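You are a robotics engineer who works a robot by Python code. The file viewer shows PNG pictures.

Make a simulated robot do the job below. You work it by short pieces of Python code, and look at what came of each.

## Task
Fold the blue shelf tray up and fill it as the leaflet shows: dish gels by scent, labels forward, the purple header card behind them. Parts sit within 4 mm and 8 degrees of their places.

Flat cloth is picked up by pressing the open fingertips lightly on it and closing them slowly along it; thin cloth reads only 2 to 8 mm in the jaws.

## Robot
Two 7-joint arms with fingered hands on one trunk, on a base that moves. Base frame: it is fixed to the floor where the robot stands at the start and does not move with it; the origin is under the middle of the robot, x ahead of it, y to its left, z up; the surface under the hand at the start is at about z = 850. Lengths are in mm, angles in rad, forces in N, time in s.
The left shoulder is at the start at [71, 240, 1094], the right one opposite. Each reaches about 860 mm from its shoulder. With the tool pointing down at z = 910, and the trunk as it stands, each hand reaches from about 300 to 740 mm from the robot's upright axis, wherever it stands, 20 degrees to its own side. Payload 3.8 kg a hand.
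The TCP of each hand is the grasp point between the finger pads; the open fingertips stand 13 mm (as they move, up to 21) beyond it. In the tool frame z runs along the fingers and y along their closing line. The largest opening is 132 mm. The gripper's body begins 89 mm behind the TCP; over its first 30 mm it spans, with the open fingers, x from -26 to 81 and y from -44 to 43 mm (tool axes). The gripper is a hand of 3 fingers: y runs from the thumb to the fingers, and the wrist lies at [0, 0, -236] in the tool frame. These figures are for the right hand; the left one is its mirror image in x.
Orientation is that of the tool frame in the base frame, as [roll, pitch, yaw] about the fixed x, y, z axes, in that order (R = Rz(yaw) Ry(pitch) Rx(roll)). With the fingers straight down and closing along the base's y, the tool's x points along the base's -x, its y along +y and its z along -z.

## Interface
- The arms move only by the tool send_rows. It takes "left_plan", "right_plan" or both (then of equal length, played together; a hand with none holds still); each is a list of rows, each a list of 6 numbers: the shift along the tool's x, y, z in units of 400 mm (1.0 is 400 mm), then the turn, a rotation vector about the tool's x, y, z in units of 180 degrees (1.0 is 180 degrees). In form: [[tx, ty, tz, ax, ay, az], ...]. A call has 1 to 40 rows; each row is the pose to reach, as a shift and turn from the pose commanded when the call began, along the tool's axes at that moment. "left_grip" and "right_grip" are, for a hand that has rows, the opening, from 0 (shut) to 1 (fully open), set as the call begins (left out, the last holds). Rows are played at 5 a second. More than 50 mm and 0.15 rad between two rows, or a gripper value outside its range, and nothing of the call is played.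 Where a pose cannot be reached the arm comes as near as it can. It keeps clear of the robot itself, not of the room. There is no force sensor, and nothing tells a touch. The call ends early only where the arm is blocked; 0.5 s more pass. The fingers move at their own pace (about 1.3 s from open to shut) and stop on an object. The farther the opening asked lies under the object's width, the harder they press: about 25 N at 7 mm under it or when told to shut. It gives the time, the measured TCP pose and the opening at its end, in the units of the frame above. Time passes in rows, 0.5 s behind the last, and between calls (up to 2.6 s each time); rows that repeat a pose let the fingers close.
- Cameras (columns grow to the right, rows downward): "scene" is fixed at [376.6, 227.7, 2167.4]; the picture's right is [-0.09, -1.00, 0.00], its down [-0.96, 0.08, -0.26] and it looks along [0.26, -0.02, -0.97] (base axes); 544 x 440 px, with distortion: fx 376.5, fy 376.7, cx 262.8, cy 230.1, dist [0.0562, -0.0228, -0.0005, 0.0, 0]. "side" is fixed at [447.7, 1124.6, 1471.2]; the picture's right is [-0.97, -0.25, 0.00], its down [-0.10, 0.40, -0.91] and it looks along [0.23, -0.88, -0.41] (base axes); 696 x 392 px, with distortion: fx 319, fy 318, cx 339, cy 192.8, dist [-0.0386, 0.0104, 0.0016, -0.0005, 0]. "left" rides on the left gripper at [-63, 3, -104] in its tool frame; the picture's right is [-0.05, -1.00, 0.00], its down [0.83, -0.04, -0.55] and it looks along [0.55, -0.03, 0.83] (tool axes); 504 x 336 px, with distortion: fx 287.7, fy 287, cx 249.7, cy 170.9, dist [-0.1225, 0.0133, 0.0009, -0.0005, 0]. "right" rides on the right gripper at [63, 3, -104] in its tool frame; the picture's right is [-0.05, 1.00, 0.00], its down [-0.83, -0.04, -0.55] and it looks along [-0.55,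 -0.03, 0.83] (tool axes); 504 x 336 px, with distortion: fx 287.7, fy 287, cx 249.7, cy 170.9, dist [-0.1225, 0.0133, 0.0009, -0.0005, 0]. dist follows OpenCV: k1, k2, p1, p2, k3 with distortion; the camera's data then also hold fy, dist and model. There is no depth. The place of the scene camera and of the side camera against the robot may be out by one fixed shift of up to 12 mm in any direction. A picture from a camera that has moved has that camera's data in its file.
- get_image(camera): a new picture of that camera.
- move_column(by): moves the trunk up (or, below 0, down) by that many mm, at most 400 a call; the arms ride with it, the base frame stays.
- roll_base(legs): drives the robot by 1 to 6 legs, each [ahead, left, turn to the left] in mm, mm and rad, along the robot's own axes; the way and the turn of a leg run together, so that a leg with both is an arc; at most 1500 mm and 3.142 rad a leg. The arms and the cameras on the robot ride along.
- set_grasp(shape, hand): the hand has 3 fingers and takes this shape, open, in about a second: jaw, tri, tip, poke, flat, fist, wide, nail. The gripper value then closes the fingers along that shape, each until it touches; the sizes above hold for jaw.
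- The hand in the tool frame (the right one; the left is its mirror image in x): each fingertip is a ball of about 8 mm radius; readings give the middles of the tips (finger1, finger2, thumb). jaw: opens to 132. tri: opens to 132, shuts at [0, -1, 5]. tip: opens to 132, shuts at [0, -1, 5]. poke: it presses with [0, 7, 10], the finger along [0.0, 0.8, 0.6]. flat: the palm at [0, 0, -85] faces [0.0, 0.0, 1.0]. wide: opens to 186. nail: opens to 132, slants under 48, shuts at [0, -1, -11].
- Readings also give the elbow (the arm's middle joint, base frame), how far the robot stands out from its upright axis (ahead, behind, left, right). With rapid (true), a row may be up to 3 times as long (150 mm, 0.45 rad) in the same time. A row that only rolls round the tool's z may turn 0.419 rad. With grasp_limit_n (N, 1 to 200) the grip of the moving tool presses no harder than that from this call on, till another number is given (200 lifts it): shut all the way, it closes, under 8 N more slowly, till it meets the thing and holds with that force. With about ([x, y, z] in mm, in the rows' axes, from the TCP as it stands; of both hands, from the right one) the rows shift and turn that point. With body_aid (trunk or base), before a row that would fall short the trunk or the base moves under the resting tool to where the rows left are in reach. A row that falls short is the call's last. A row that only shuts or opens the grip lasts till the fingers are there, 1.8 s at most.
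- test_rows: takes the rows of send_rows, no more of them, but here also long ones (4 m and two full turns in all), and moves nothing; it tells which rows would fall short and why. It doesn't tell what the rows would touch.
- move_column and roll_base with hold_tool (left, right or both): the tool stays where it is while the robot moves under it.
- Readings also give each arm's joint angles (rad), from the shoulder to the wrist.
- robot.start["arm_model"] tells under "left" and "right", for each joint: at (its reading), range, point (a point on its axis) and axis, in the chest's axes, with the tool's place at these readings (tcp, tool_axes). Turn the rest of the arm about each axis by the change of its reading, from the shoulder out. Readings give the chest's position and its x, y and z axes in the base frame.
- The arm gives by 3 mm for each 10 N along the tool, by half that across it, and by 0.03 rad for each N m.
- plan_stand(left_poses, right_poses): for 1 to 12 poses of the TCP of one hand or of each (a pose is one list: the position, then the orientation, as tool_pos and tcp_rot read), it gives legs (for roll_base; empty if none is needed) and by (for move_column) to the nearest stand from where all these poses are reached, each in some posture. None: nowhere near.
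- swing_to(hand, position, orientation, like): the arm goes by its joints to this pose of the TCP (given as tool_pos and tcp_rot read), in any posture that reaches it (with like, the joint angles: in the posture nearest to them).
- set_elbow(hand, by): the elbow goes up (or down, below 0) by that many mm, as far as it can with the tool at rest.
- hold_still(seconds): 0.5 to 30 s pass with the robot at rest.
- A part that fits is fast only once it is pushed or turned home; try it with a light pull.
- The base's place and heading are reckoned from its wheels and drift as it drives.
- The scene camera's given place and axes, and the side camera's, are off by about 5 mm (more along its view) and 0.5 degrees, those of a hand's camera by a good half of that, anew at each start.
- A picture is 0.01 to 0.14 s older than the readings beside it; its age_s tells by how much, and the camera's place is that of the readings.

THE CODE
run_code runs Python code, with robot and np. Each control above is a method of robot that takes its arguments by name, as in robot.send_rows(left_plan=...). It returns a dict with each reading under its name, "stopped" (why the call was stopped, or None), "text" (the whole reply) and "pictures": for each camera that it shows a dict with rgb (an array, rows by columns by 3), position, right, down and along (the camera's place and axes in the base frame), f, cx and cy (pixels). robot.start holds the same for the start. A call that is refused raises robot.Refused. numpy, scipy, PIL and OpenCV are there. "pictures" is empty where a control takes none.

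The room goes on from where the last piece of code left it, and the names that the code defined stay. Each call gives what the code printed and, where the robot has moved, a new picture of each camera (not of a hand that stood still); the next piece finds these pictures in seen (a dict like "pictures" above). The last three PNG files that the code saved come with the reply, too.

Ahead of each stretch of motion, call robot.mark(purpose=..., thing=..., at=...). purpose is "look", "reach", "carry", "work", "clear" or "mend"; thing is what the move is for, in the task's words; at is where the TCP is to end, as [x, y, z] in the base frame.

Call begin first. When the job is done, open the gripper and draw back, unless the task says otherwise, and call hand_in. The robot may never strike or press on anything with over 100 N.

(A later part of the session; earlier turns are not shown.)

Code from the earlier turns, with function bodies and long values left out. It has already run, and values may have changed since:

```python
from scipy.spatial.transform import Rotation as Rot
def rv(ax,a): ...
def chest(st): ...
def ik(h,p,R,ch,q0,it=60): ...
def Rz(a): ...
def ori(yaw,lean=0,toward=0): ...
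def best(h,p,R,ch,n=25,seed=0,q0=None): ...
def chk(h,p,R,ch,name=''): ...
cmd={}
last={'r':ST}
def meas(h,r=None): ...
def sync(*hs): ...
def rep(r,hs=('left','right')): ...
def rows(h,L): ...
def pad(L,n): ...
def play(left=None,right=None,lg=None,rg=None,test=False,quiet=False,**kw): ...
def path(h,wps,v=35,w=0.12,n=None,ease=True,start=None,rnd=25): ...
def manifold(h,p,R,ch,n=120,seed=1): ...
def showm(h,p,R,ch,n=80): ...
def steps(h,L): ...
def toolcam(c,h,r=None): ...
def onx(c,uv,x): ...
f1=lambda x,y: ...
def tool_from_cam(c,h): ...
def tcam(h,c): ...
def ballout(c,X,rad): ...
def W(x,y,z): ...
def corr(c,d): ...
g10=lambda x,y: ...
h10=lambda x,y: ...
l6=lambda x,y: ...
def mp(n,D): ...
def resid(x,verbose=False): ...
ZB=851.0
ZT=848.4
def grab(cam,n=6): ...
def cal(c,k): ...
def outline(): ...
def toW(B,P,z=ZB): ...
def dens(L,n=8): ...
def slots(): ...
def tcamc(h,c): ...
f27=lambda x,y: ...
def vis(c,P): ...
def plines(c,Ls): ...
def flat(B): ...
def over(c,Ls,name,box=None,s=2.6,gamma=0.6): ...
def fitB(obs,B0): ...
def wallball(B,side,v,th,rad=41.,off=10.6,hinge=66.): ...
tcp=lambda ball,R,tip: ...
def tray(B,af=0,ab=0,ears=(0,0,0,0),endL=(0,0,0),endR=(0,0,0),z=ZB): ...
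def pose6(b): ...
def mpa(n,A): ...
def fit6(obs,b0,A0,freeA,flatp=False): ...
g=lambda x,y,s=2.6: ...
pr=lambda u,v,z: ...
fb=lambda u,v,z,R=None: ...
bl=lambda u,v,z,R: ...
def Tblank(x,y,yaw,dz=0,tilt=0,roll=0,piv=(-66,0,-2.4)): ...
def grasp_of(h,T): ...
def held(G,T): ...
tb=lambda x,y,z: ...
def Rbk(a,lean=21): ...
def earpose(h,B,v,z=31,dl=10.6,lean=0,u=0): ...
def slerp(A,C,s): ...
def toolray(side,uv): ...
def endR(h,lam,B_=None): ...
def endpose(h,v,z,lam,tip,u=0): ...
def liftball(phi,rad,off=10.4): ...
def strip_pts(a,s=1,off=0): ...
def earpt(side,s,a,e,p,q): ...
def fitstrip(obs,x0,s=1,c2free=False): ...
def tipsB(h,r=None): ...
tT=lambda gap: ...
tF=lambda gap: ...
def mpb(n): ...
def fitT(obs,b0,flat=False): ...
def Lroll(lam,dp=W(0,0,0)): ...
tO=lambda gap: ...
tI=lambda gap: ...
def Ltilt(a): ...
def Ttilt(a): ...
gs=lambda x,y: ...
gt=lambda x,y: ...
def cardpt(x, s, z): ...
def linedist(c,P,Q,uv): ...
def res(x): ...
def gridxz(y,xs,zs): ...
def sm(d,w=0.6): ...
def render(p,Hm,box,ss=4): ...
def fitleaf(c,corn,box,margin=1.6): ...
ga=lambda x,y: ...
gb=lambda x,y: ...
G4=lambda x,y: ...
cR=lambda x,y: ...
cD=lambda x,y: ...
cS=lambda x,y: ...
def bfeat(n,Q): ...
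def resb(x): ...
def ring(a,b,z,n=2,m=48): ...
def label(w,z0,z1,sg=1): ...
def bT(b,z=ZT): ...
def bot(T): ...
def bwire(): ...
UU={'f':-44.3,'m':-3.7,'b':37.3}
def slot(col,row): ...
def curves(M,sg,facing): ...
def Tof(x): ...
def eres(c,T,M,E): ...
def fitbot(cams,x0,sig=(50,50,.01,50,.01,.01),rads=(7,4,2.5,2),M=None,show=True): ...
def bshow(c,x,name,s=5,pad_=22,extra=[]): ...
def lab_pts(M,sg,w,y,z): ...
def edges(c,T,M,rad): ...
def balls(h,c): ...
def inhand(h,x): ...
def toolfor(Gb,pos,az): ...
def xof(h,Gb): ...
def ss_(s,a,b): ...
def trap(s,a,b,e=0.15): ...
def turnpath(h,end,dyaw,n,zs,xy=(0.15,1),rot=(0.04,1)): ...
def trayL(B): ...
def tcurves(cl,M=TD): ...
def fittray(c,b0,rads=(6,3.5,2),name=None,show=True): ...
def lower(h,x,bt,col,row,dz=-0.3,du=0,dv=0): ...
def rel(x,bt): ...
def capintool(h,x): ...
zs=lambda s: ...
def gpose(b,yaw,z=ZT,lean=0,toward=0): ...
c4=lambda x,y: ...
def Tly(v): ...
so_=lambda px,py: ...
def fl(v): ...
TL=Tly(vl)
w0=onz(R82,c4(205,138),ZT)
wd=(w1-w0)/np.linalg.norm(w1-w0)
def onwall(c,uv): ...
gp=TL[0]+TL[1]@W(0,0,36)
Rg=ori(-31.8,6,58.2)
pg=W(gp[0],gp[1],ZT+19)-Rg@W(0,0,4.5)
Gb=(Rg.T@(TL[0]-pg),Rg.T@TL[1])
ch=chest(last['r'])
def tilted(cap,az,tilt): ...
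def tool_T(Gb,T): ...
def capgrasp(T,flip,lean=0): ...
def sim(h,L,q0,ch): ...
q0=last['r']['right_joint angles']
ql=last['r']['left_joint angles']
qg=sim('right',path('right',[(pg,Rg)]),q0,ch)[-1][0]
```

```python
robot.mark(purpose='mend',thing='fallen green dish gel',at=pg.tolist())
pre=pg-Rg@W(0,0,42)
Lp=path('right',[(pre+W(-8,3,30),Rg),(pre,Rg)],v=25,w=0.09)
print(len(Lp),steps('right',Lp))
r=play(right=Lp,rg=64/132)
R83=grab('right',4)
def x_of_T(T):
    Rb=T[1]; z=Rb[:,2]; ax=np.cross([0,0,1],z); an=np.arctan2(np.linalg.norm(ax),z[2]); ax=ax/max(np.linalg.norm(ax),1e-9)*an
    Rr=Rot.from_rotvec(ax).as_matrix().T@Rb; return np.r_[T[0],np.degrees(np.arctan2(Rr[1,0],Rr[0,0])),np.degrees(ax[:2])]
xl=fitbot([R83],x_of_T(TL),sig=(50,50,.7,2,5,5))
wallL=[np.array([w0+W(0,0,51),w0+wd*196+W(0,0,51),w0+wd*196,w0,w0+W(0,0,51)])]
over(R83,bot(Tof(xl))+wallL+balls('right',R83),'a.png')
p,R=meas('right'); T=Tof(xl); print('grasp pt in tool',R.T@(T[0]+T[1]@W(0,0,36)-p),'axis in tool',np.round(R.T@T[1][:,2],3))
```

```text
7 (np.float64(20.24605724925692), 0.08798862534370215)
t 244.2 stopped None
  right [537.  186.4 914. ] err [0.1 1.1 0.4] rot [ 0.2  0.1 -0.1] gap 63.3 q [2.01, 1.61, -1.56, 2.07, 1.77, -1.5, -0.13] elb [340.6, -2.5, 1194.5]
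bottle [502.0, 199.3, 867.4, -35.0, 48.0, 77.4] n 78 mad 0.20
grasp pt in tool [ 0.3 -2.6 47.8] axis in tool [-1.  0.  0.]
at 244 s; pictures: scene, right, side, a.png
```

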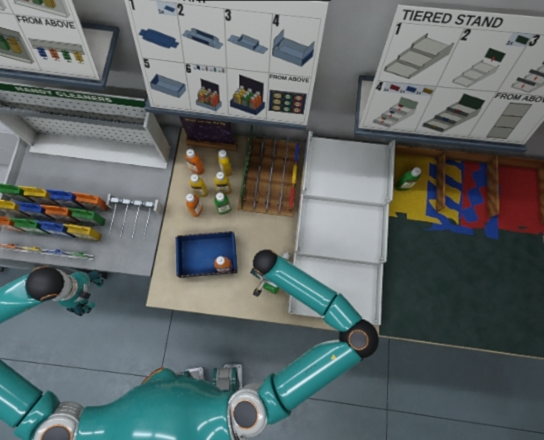

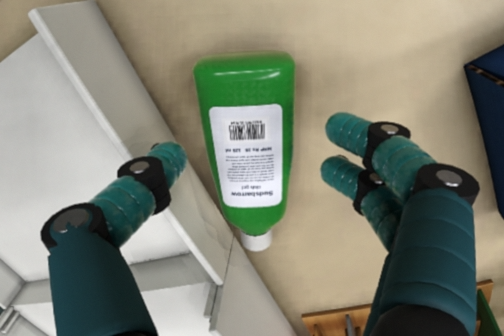

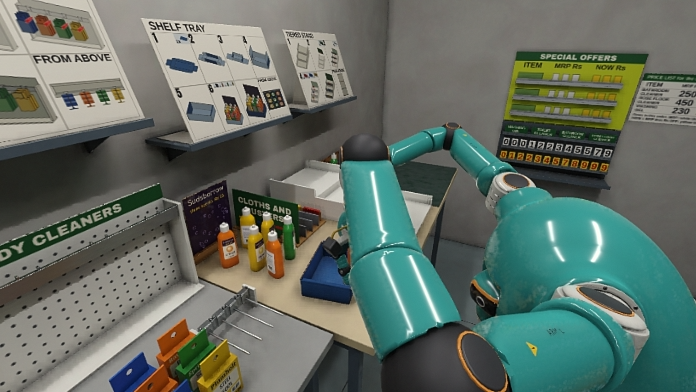

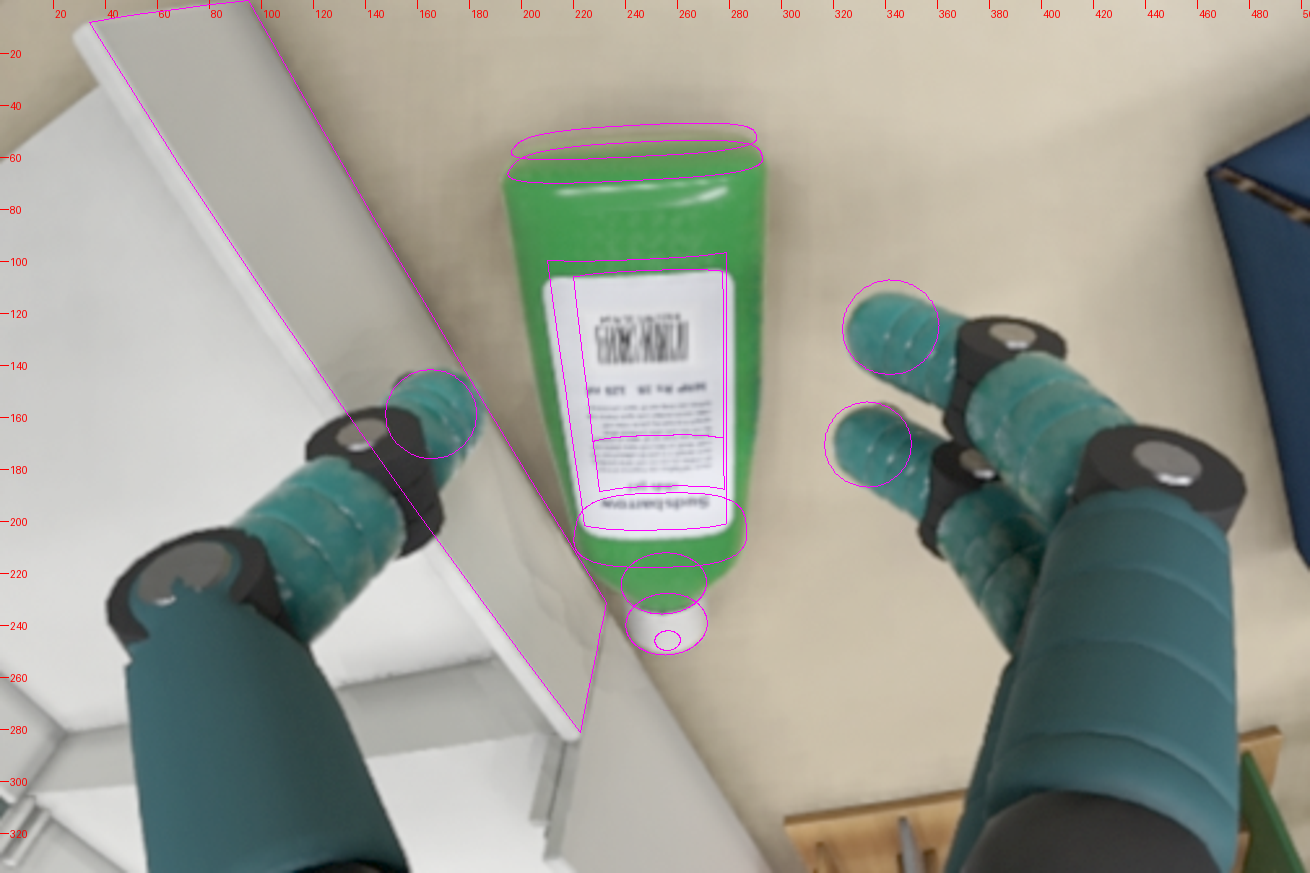

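```python
p,R=cmd['right']; pg=p+R@W(0,-1.5,43)
Lp=[(p+R@W(0,-1.5*min(1,2.5*f_),43*f_),R) for f_ in (0.15,0.42,0.7,0.9,1)]
play(right=Lp)
R84a=grab('right',2)
r=play(right=[(pg,R)]*2,rg=0,grasp_limit_n=15); print(r['right_fingertips'])
R84=grab('right',4)
xl=fitbot([R84],xl,sig=(50,50,1,3,5,5))
p,R=meas('right'); T=Tof(xl); print('grasp pt in tool',R.T@(T[0]+T[1]@W(0,0,36)-p),'axis in tool',np.round(R.T@T[1][:,2],3))
over(R84,bot(Tof(xl))+wallL,'a.png')
```

```text
t 245.5 stopped None
  right [535.8 178.8 871.3] err [ 2.  -1.4  0.3] rot [ 0.3  0.1 -0.3] gap 63.3 q [1.92, 1.6, -1.59, 2.09, 1.69, -1.41, -0.13] elb [344.7, -4.9, 1181.8]
t 246.8 stopped None
  right [535.6 178.6 871.2] err [ 1.8 -1.6  0.2] rot [ 0.3 -0.  -0.3] gap 48.6 q [1.92, 1.6, -1.59, 2.09, 1.69, -1.41, -0.13] elb [344.7, -4.9, 1181.8]
[[11.4, 32.8, 5.3], [-11.4, 32.3, 4.7], [-0.1, -33.9, 3.4]]
bottle [501.1, 201.1, 868.3, -35.6, 48.6, 77.5] n 73 mad 0.22
grasp pt in tool [5.2 1.1 3.7] axis in tool [-1.  0.  0.]
at 247 s; pictures: scene, right, side, a.png
```

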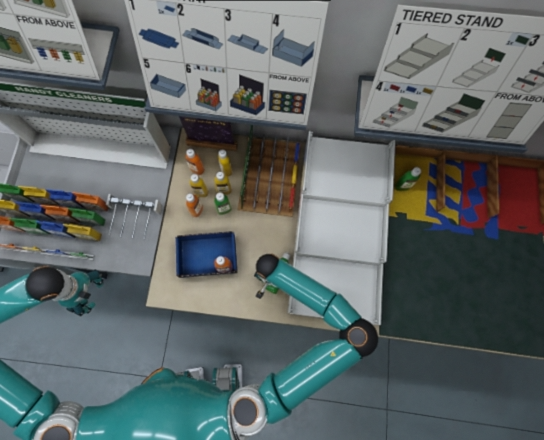

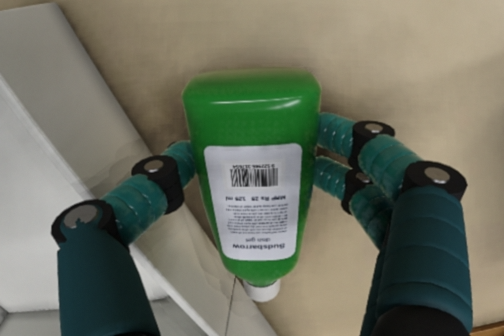

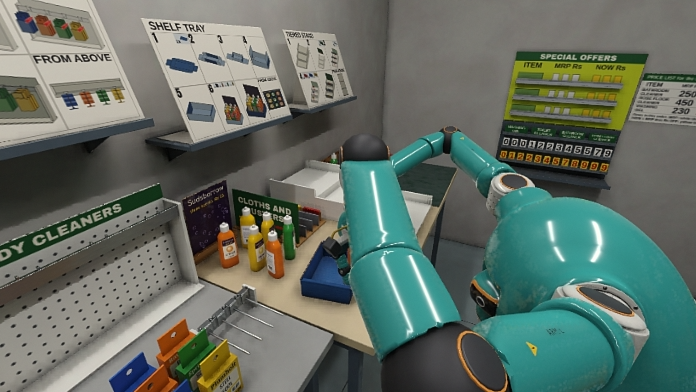

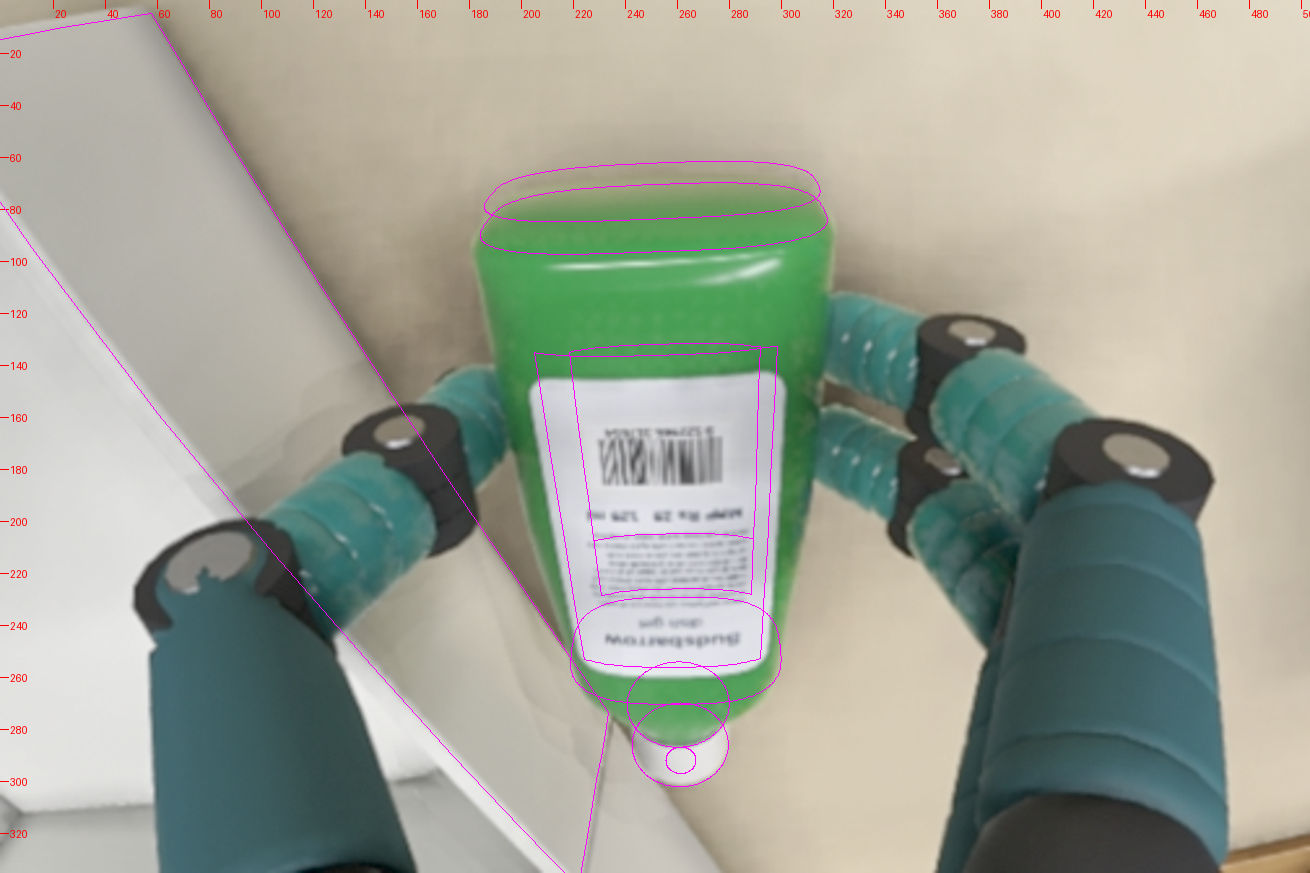

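```python
Gb=inhand('right',xl); TH=tilted((520,500,1110),105,40); ph,Rh=tool_T(Gb,TH)
p,R=cmd['right']
LRp=path('right',[(p-R@W(0,0,70),R),(W(520,235,1030),slerp(R,Rh,0.18)),(W(505,340,1075),slerp(R,Rh,0.62)),(ph,Rh)],v=32,w=0.13,rnd=30)
pl,Rl_=capgrasp(TH,180); prel=pl-Rl_@W(0,0,45)
pL,RL_=cmd['left']; rvl=Rot.from_matrix(RL_.T@Rl_).as_rotvec(); print('left turn',np.degrees(np.linalg.norm(rvl)),rvl)
LLp=path('left',[(prel-Rl_@W(0,0,50),slerp(RL_,Rl_,0.85)),(prel,Rl_)],v=32,w=0.13,n=len(LRp))
print(len(LRp),steps('right',LRp),steps('left',LLp))
oR=sim('right',LRp,last['r']['right_joint angles'],ch); oL=sim('left',LLp,ql,ch)
for (p_,R_),(pl_,Rl2),a,b in zip(LRp,LLp,oR,oL):
    ax=np.array([p_+R_@(Gb[0]+Gb[1]@W(0,0,z)) for z in range(0,151,10)]); hp=np.array([p_+R_@W(*v) for v in ((85,0,-104),(0,60,-45),(0,-60,-45))])
    Oax=np.array([W(599,343,z) for z in range(900,999,7)])
    d=lambda A,C:np.linalg.norm(A[:,None]-C[None],axis=2).min()
    lt=np.array([pl_+Rl2@W(*v) for v in ((12,35,5),(-12,35,5),(0,-35,5),(-85,0,-104))])
    print(np.round(p_),'toO %.0f hand %.0f'%(d(ax,Oax),d(hp,Oax)),'Ltips %.0f'%d(ax,lt),np.round(a[0],1),np.round(b[0],1))
t=play(left=LLp,right=LRp,test=True)
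```

```text
left turn 137.8481454518268 [ 0.8 -0.3  2.2]
24 (np.float64(29.984395477820396), 0.12617202790761722) (np.float64(15.20812747035545), 0.10976788440961083)
[534. 181. 883.] toO 172 hand 111 Ltips 509 [ 1.9  1.6 -1.6  2.1  1.7 -1.4 -0.1] [ 2.2  1.3 -1.1  2.  -1.1  1.8  0.7]
[536. 184. 908.] toO 168 hand 109 Ltips 492 [ 2.   1.6 -1.6  2.1  1.7 -1.5 -0.1] [ 2.2  1.3 -1.1  2.  -1.1  1.8  0.6]
[536. 189. 937.] toO 164 hand 104 Ltips 471 [ 2.   1.6 -1.5  2.1  1.8 -1.5 -0.2] [ 2.2  1.3 -1.1  2.  -1.1  1.8  0.6]
[533. 199. 964.] toO 157 hand 96 Ltips 448 [ 2.1  1.6 -1.5  2.1  1.8 -1.6 -0.2] [ 2.2  1.3 -1.   2.  -1.1  1.8  0.5]
[528. 213. 989.] toO 145 hand 97 Ltips 426 [ 2.1  1.7 -1.4  2.1  1.9 -1.6 -0.3] [ 2.2  1.3 -1.   2.1 -1.1  1.8  0.4]
[ 523.  226. 1014.] toO 130 hand 109 Ltips 404 [ 2.2  1.7 -1.4  2.2  1.9 -1.6 -0.4] [ 2.2  1.3 -1.   2.1 -1.1  1.8  0.3]
[ 520.  239. 1030.] toO 116 hand 123 Ltips 385 [ 2.2  1.7 -1.4  2.2  2.  -1.5 -0.5] [ 2.2  1.3 -1.   2.1 -1.2  1.7  0.3]
[ 518.  252. 1037.] toO 102 hand 132 Ltips 365 [ 2.2  1.7 -1.3  2.2  2.  -1.5 -0.6] [ 2.2  1.3 -0.9  2.1 -1.2  1.7  0.2]
[ 516.  264. 1042.] toO 89 hand 142 Ltips 343 [ 2.2  1.7 -1.3  2.2  2.  -1.4 -0.7] [ 2.2  1.3 -0.9  2.1 -1.2  1.7  0.1]
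[ 514.  276. 1047.] toO 81 hand 151 Ltips 317 [ 2.2  1.8 -1.3  2.3  2.  -1.4 -0.8] [ 2.2  1.3 -0.9  2.1 -1.2  1.7  0. ]
[ 512.  288. 1053.] toO 80 hand 161 Ltips 290 [ 2.2  1.8 -1.3  2.3  2.1 -1.3 -0.9] [ 2.2  1.3 -0.9  2.1 -1.2  1.7 -0.1]
[ 511.  300. 1058.] toO 85 hand 157 Ltips 262 [ 2.2  1.8 -1.3  2.3  2.1 -1.3 -1. ] [ 2.2  1.3 -0.8  2.1 -1.2  1.6 -0.2]
[ 509.  312. 1063.] toO 94 hand 148 Ltips 235 [ 2.2  1.8 -1.3  2.3  2.1 -1.2 -1.1] [ 2.2  1.3 -0.8  2.1 -1.2  1.6 -0.3]
[ 507.  324. 1068.] toO 105 hand 140 Ltips 209 [ 2.2  1.8 -1.3  2.3  2.2 -1.2 -1.3] [ 2.1  1.3 -0.8  2.1 -1.2  1.6 -0.4]
[ 506.  336. 1072.] toO 114 hand 132 Ltips 184 [ 2.1  1.8 -1.3  2.3  2.2 -1.1 -1.4] [ 2.1  1.3 -0.8  2.1 -1.2  1.6 -0.5]
[ 508.  349. 1072.] toO 116 hand 120 Ltips 162 [ 2.1  1.8 -1.3  2.3  2.2 -1.1 -1.5] [ 2.1  1.3 -0.7  2.1 -1.2  1.6 -0.6]
[ 512.  362. 1068.] toO 112 hand 106 Ltips 144 [ 2.1  1.7 -1.3  2.2  2.3 -1.  -1.7] [ 2.1  1.2 -0.7  2.1 -1.2  1.5 -0.7]
[ 516.  375. 1063.] toO 105 hand 95 Ltips 129 [ 2.   1.7 -1.3  2.2  2.3 -1.  -1.9] [ 2.1  1.2 -0.7  2.1 -1.2  1.5 -0.8]
[ 521.  388. 1059.] toO 97 hand 88 Ltips 115 [ 2.   1.7 -1.3  2.2  2.4 -1.  -2. ] [ 2.1  1.2 -0.7  2.1 -1.2  1.5 -0.9]
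[ 525.  402. 1054.] toO 91 hand 85 Ltips 98 [ 2.   1.6 -1.3  2.1  2.4 -1.  -2.2] [ 2.   1.2 -0.6  2.1 -1.2  1.5 -1. ]
[ 529.  415. 1050.] toO 89 hand 88 Ltips 74 [ 1.9  1.5 -1.3  2.1  2.4 -1.  -2.3] [ 2.   1.2 -0.6  2.1 -1.2  1.4 -1.1]
[ 533.  428. 1046.] toO 90 hand 84 Ltips 54 [ 1.9  1.5 -1.2  2.   2.5 -1.  -2.5] [ 1.9  1.2 -0.6  2.1 -1.2  1.4 -1.2]
[ 536.  437. 1043.] toO 92 hand 68 Ltips 46 [ 1.9  1.4 -1.2  2.   2.5 -1.  -2.6] [ 1.9  1.1 -0.6  2.1 -1.2  1.4 -1.3]
[ 537.  440. 1042.] toO 94 hand 62 Ltips 44 [ 1.9  1.4 -1.2  2.   2.5 -1.  -2.6] [ 1.9  1.1 -0.6  2.1 -1.2  1.4 -1.3]
every row is in reach
left fingertips at the last pose, as now bent (base frame): [[538.0, 524.0, 1152.0], [534.0, 541.0, 1136.0], [481.0, 519.0, 1145.0]]
right fingertips at the last pose, as now bent (base frame): [[508.0, 429.0, 1029.0], [504.0, 443.0, 1048.0], [569.0, 450.0, 1041.0]]
at 247 s; pictures: scene, side
```

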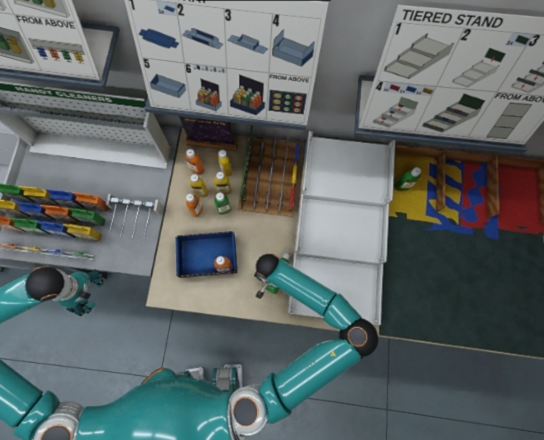

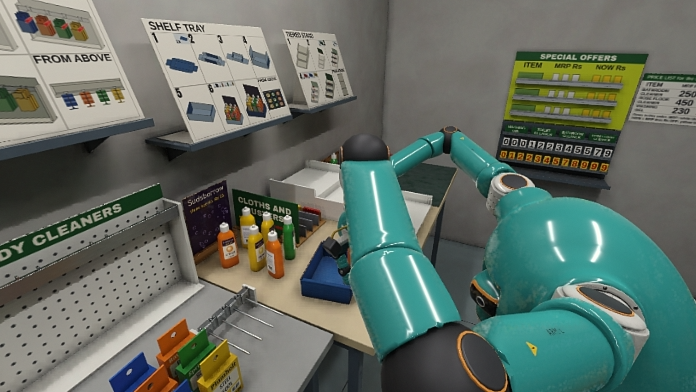

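```python
TH=tilted((508,508,1122),105,40); ph,Rh=tool_T(Gb,TH)
LRp=path('right',[(p-R@W(0,0,70),R),(W(518,235,1030),slerp(R,Rh,0.18)),(W(500,340,1075),slerp(R,Rh,0.62)),(ph,Rh)],v=32,w=0.13,rnd=30)
pl,Rl_=capgrasp(TH,180); prel=pl-Rl_@W(0,0,45)
LLp=path('left',[(prel-Rl_@W(0,0,50),slerp(RL_,Rl_,0.85)),(prel,Rl_)],v=32,w=0.13,n=len(LRp))
robot.mark(purpose='mend',thing='fallen green dish gel',at=ph.tolist())
r=play(left=LLp,right=LRp,lg=56/132,grasp_limit_n=15)
R85=grab('right',4); L85=grab('left',4)
xr=fitbot([R85],x_of_T((lambda p,R:(p+R@Gb[0],R@Gb[1]))(*meas('right'))),sig=(5,5,5,3,5,5))
x=fitbot([L85],xr,sig=(5,5,5,3,3,3))
print('cap in left tool',capintool('left',xr),capintool('left',x),'axis',meas('left')[1].T@Tof(x)[1][:,2])
over(L85,bot(Tof(x))+balls('left',L85),'a.png')
```

```text
t 252.1 stopped None
  left [ 496.5  537.2 1160.2] err [-0.5 -0.4  0.7] rot [ 0.1  0.1 -0.1] gap 54.9 q [1.9, 1.13, -0.57, 2.11, -1.19, 1.43, -1.3] elb [444.1, 934.9, 1176.2]
  right [ 526.5  448.6 1054.3] err [1.4 0.6 0.6] rot [-0.1 -0.  -0.1] gap 48.4 q [1.9, 1.42, -1.22, 2.0, 2.5, -0.99, -2.55] elb [384.8, 26.0, 1184.4]
bottle [531.8, 424.0, 1022.6, 104.9, -40.8, -10.9] n 66 mad 0.17
bottle [535.5, 424.6, 1023.5, 105.2, -41.1, -11.5] n 85 mad 0.21
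cap in left tool [ 2.7  5.1 48.2] [ 3.   7.7 47.8] axis [ 0. -0. -1.]
at 252 s; pictures: scene, right, left, side, a.png
```

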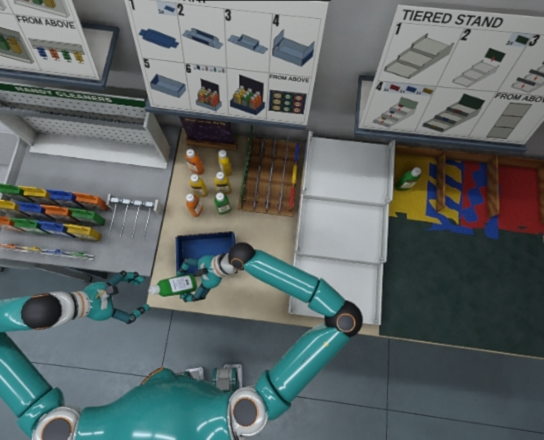

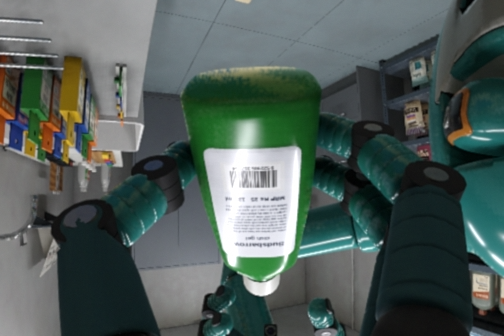

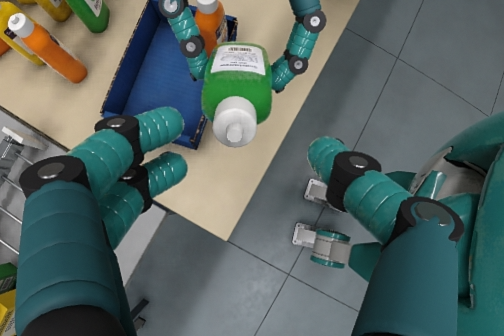

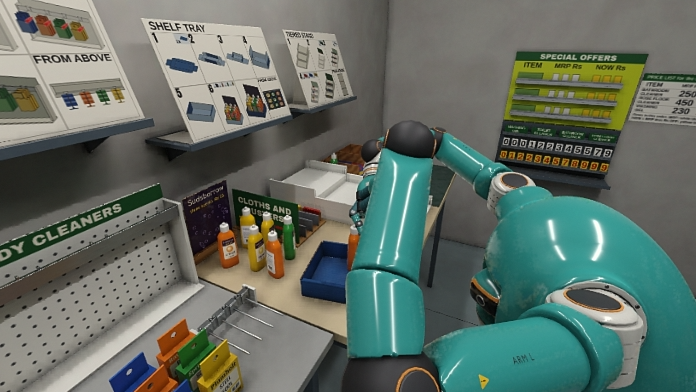

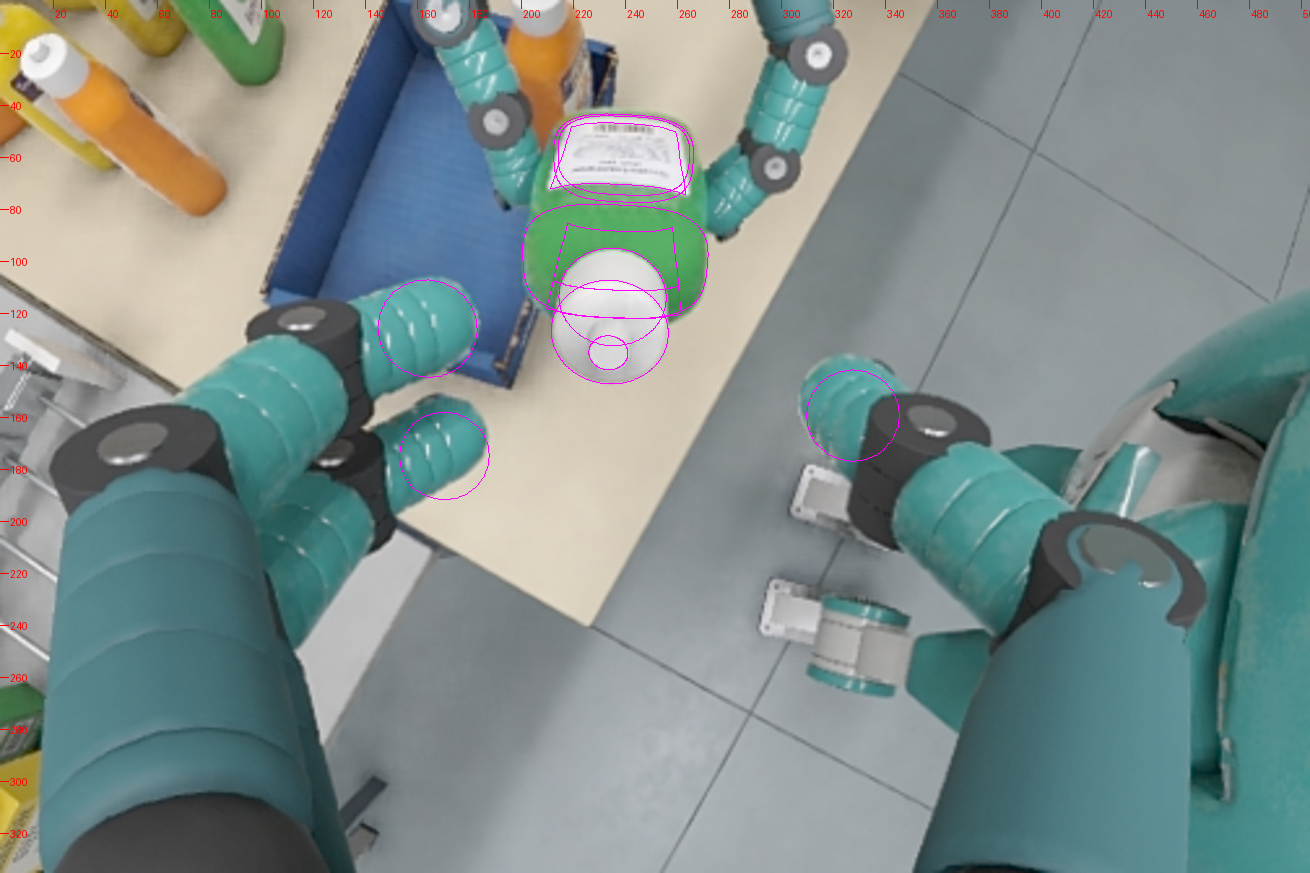

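```python
CAPC={'left':W(-1.2,3.0,4.0),'right':W(1.4,3.3,3.6)}
def approach(h,x,Rrel,fr=(0.15,0.42,0.7,0.9,1)):
    """straight onto the cap, the sideways error taken out first; Rrel: tool axes in the bottle's"""
    T=Tof(x); Rd=T[1]@Rrel; pd=T[0]+T[1]@W(0,0,133.5)-Rd@CAPC[h]; pm,Rm=meas(h); pc,Rc_=cmd[h]
    d=pd-pm; Re=Rd@Rm.T@Rc_; ax=-T[1][:,2]; da=ax*(d@ax); dl=d-da
    print('sideways',np.round(dl,1),'along %.1f'%(d@ax),'turn',np.round(np.degrees(Rot.from_matrix(Re@Rc_.T).as_rotvec()),1))
    return [(pc+dl*min(1,0.6+0.4*i)+da*f_,slerp(Rc_,Re,min(1,0.5+0.5*i))) for i,f_ in enumerate(fr)]
Lp=approach('left',x,ori(180))
r=play(left=Lp)
L86=grab('left',4); x=fitbot([L86],x,sig=(5,5,5,3,3,3)); print(capintool('left',x))
over(L86,bot(Tof(x))+balls('left',L86),'a.png')
```

```text
sideways [ 2.8  5.7 -4.4] along 43.7 turn [-2.6 -1.1  0.4]
t 253.6 stopped None
  left [ 508.   513.5 1122.7] err [ 0.3 -1.4 -0.3] rot [0.2 0.3 0. ] gap 54.9 q [1.82, 1.1, -0.61, 2.18, -1.33, 1.33, -1.28] elb [451.6, 929.4, 1152.6]
bottle [535.7, 423.8, 1024.1, 105.0, -41.2, -11.4] n 85 mad 0.23
[-2.1  2.8  2.5]
at 254 s; pictures: scene, left, side, a.png
```

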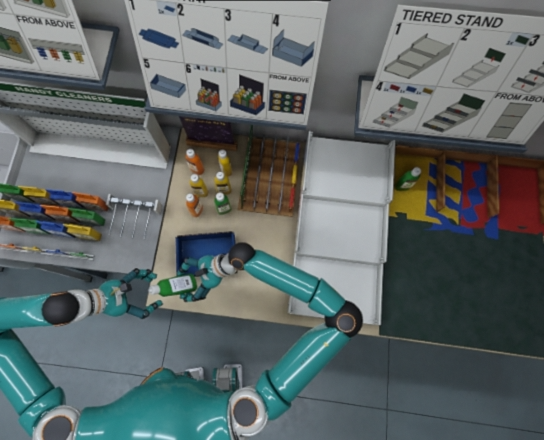

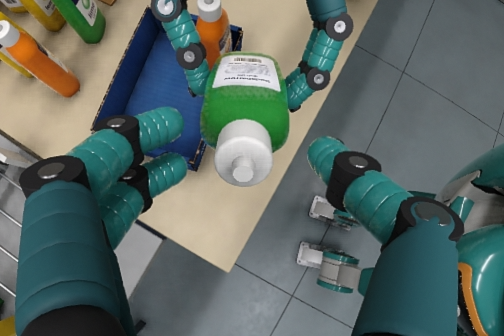

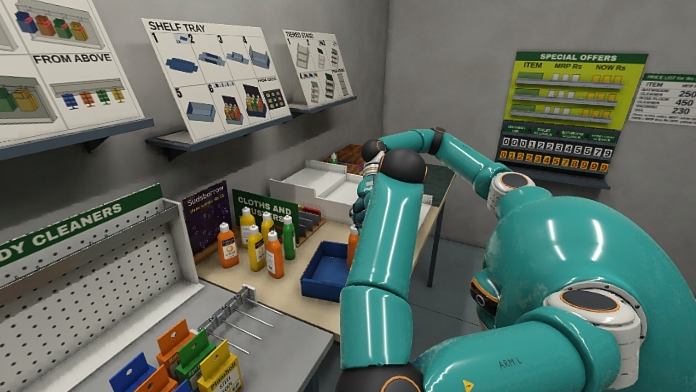

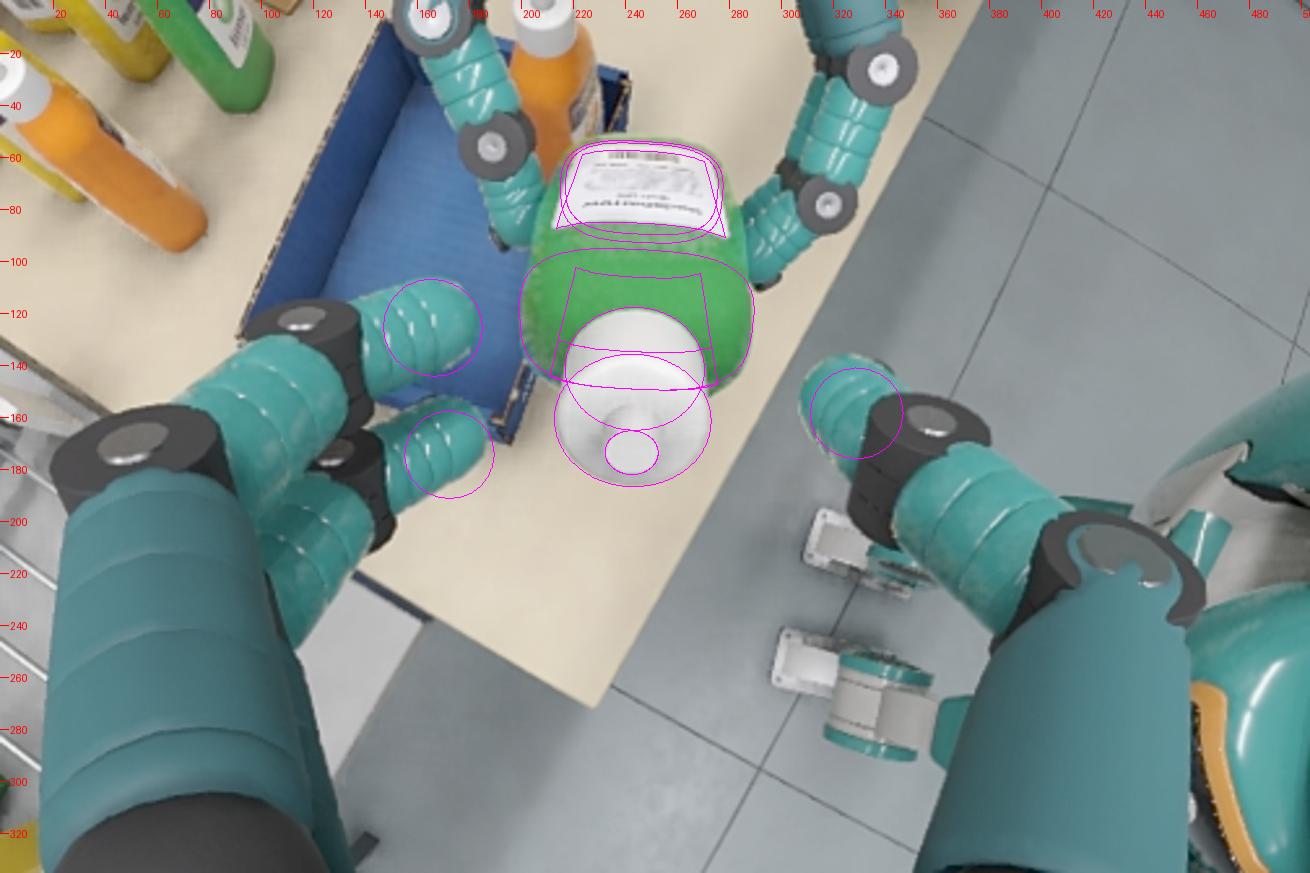

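```python
r=play(left=[cmd['left']]*2,lg=0,grasp_limit_n=22); print(r['left_fingertips'])
L87=grab('left',4); x=fitbot([L87],x,sig=(5,5,5,3,3,3)); print(capintool('left',x))
Gb=inhand('left',x); BL=(643.5,400.5,-0.4)
tgt=toW(BL,(UU['f'],0,0)); end=toolfor(Gb,tgt+W(0,0,66),180+BL[2])
p,R=cmd['right']; pL,RL_=cmd['left']
parkR=(W(510,170,1090),ori(0))
LRp=[(p,R),(p-R@W(0,0,10),R),(p-R@W(0,0,32),R)]
LRp+=path('right',[(p-R@W(0,0,85),slerp(R,parkR[1],0.05)),(W(520,270,1110),slerp(R,parkR[1],0.5)),parkR],start=LRp[-1],v=35,w=0.135,rnd=25)
LLp=[(pL,RL_)]*5+path('left',[(W(565,450,1085),slerp(RL_,end[1],0.7)),end],v=30,w=0.12,n=len(LRp)-5,rnd=25)
print(len(LRp),steps('right',LRp),steps('left',LLp))
oR=sim('right',LRp,last['r']['right_joint angles'],ch); oL=sim('left',LLp,last['r']['left_joint angles'],ch)
for (p_,R_),(pl_,Rl2),a,b in zip(LRp,LLp,oR,oL):
    ax=np.array([pl_+Rl2@(Gb[0]+Gb[1]@W(0,0,z)) for z in range(0,151,10)]); hp=np.array([p_+R_@W(*v) for v in ((85,0,-104),(0,60,-45),(0,-60,-45),(12,48,5),(-12,48,5),(0,-48,5))])
    print(np.round(ax[0]),'toO %.0f rhand-O %.0f rhand-bottle %.0f'%(d(ax,Oax),d(hp,Oax),d(ax,hp)),np.round(a[0],1),np.round(b[0],1))
```

```text
t 255.5 stopped None
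  left [ 507.8  513.3 1122.5] err [ 0.1 -1.6 -0.5] rot [ 0.2  0.3 -0.1] gap 17.1 q [1.82, 1.1, -0.61, 2.18, -1.33, 1.32, -1.27] elb [451.6, 929.4, 1152.6]
[[-11.8, 15.9, 4.9], [12.1, 14.1, 5.4], [-0.4, -17.5, 4.8]]
bottle [535.3, 424.7, 1024.8, 105.4, -40.6, -11.1] n 77 mad 0.10
[-3.2  3.1  1.2]
21 (np.float64(25.99375660627426), 0.12861374038700601) (np.float64(16.48593344639138), 0.10456753913748595)
[ 536.  426. 1026.] toO 108 rhand-O 74 rhand-bottle 44 [ 1.9  1.4 -1.2  2.   2.5 -1.  -2.5] [ 1.8  1.1 -0.6  2.2 -1.3  1.3 -1.3]
[ 536.  426. 1026.] toO 108 rhand-O 81 rhand-bottle 44 [ 1.9  1.4 -1.2  2.   2.5 -1.  -2.6] [ 1.8  1.1 -0.6  2.2 -1.3  1.3 -1.3]
[ 536.  426. 1026.] toO 108 rhand-O 97 rhand-bottle 52 [ 1.9  1.5 -1.2  2.   2.6 -1.1 -2.6] [ 1.8  1.1 -0.6  2.2 -1.3  1.3 -1.3]
[ 536.  426. 1026.] toO 108 rhand-O 111 rhand-bottle 61 [ 1.9  1.5 -1.2  2.   2.6 -1.1 -2.6] [ 1.8  1.1 -0.6  2.2 -1.3  1.3 -1.3]
[ 536.  426. 1026.] toO 108 rhand-O 115 rhand-bottle 81 [ 2.   1.5 -1.2  1.9  2.6 -1.2 -2.5] [ 1.8  1.1 -0.6  2.2 -1.3  1.3 -1.3]
[ 539.  426. 1023.] toO 105 rhand-O 111 rhand-bottle 99 [ 2.   1.6 -1.2  1.9  2.6 -1.2 -2.4] [ 1.8  1.1 -0.6  2.2 -1.3  1.3 -1.2]
[ 546.  425. 1016.] toO 99 rhand-O 104 rhand-bottle 112 [ 2.   1.7 -1.2  2.   2.5 -1.2 -2.3] [ 1.9  1.1 -0.7  2.2 -1.4  1.4 -1.1]
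[ 554.  425. 1008.] toO 94 rhand-O 102 rhand-bottle 128 [ 2.   1.7 -1.2  2.   2.5 -1.2 -2.2] [ 1.9  1.  -0.7  2.1 -1.4  1.4 -1. ]
[ 562.  425. 1000.] toO 90 rhand-O 106 rhand-bottle 141 [ 2.1  1.7 -1.2  2.   2.4 -1.3 -2. ] [ 2.   1.  -0.8  2.1 -1.4  1.4 -0.9]
[568. 426. 993.] toO 88 rhand-O 114 rhand-bottle 152 [ 2.1  1.8 -1.2  2.   2.4 -1.3 -1.9] [ 2.   0.9 -0.8  2.  -1.4  1.5 -0.8]
[574. 426. 985.] toO 87 rhand-O 127 rhand-bottle 162 [ 2.1  1.8 -1.2  2.   2.4 -1.3 -1.8] [ 2.1  0.9 -0.9  2.  -1.4  1.5 -0.7]
[579. 427. 978.] toO 86 rhand-O 141 rhand-bottle 171 [ 2.2  1.8 -1.2  2.   2.3 -1.4 -1.6] [ 2.1  0.8 -0.9  1.9 -1.4  1.6 -0.7]
[583. 427. 971.] toO 86 rhand-O 155 rhand-bottle 177 [ 2.2  1.8 -1.2  2.   2.3 -1.5 -1.5] [ 2.1  0.8 -1.   1.9 -1.4  1.6 -0.6]
[586. 428. 965.] toO 86 rhand-O 162 rhand-bottle 182 [ 2.2  1.8 -1.2  2.   2.2 -1.5 -1.4] [ 2.2  0.8 -1.   1.8 -1.4  1.6 -0.5]
[589. 428. 958.] toO 86 rhand-O 161 rhand-bottle 187 [ 2.2  1.8 -1.2  2.   2.2 -1.6 -1.3] [ 2.2  0.7 -1.   1.7 -1.4  1.7 -0.5]
[591. 426. 951.] toO 83 rhand-O 160 rhand-bottle 191 [ 2.2  1.8 -1.2  2.   2.2 -1.6 -1.2] [ 2.2  0.6 -1.1  1.6 -1.4  1.7 -0.4]
[594. 420. 942.] toO 78 rhand-O 160 rhand-bottle 192 [ 2.2  1.8 -1.2  2.   2.1 -1.7 -1.1] [ 2.2  0.6 -1.1  1.5 -1.4  1.7 -0.4]
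[596. 414. 933.] toO 71 rhand-O 162 rhand-bottle 194 [ 2.2  1.8 -1.3  2.   2.1 -1.8 -1. ] [ 2.3  0.5 -1.1  1.4 -1.4  1.7 -0.3]
[598. 407. 924.] toO 64 rhand-O 166 rhand-bottle 196 [ 2.2  1.8 -1.3  2.   2.1 -1.8 -0.9] [ 2.3  0.4 -1.2  1.3 -1.4  1.8 -0.3]
[599. 403. 919.] toO 60 rhand-O 169 rhand-bottle 198 [ 2.2  1.7 -1.3  2.   2.1 -1.9 -0.8] [ 2.3  0.4 -1.2  1.2 -1.4  1.8 -0.3]
[599. 401. 917.] toO 58 rhand-O 171 rhand-bottle 199 [ 2.2  1.7 -1.3  2.   2.  -1.9 -0.8] [ 2.3  0.4 -1.2  1.1 -1.4  1.8 -0.3]
at 256 s; pictures: scene, left, side
```

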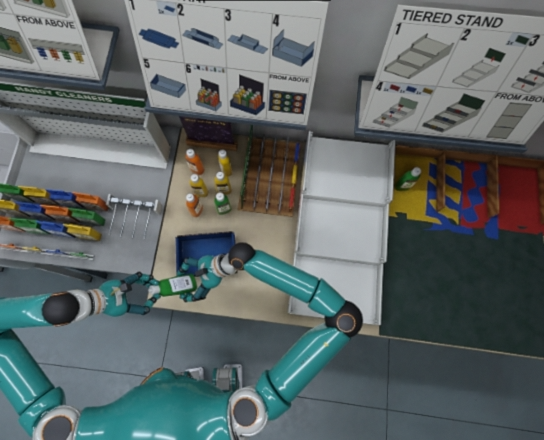

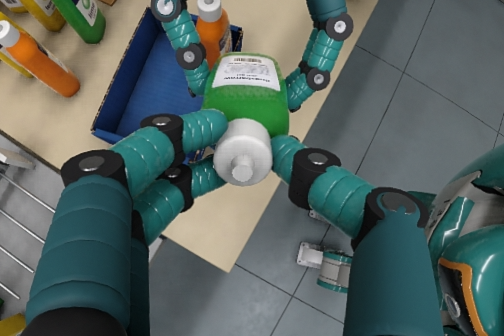

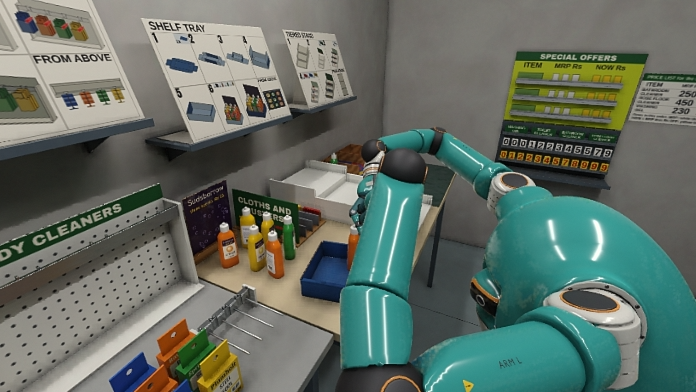

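```python
end=toolfor(Gb,tgt+W(7,13,66),180+BL[2]); parkR=(W(510,160,1065),ori(0))
LRp=[(p,R),(p,R),(p-R@W(0,0,10),R),(p-R@W(0,0,32),R)]
LRp+=path('right',[(p-R@W(0,0,85),slerp(R,parkR[1],0.05)),(W(515,265,1105),slerp(R,parkR[1],0.5)),parkR],start=LRp[-1],v=35,w=0.135,rnd=25)
LLp=[(pL,RL_)]*6+path('left',[(W(568,455,1088),slerp(RL_,end[1],0.7)),end],v=30,w=0.12,n=len(LRp)-6,rnd=25)
robot.mark(purpose='carry',thing='green dish gel',at=toolfor(Gb,tgt,180)[0].tolist())
r=play(left=LLp,right=LRp,rg=78/132)
L88=grab('left',4)
x=fitbot([L88],xof('left',Gb),sig=(50,50,1,50,5,5),rads=(10,6,3,2)); bt=fittray(L88,BL,name='a.png'); print('in tray',rel(x,bt),capintool('left',x))
bshow(L88,x,'b.png',pad_=40)
```

```text
t 261.3 stopped None
  left [ 602.2  409.6 1052.2] err [-0.8 -1.1  0.5] rot [ 0.1  0.2 -0.2] gap 16.7 q [2.29, 0.38, -1.18, 1.12, -1.36, 1.81, -0.3] elb [492.1, 677.7, 1212.8]
  right [ 509.5  160.7 1066. ] err [-0.5  0.7  1. ] rot [-0.  -0.1  0.1] gap 77.3 q [2.17, 1.78, -1.28, 1.99, 2.02, -1.82, -0.81] elb [286.5, -18.6, 1216.3]
bottle [605.9, 409.1, 917.1, 182.6, -1.5, -0.1] n 23 mad 0.14
tray [644.3, 401.6, -0.4] n 79 {1: (12, 0.5), 2: (12, -0.3), 3: (12, -0.1), 5: (5, -0.7), 6: (9, -0.5), 7: (11, 0.2), 8: (11, 0.2), 9: (7, 0.3)}
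in tray [-38.5   7.2  66.1   3. ] [-3.3  3.   1.6]
at 261 s; pictures: scene, right, left, side, a.png, b.png
```

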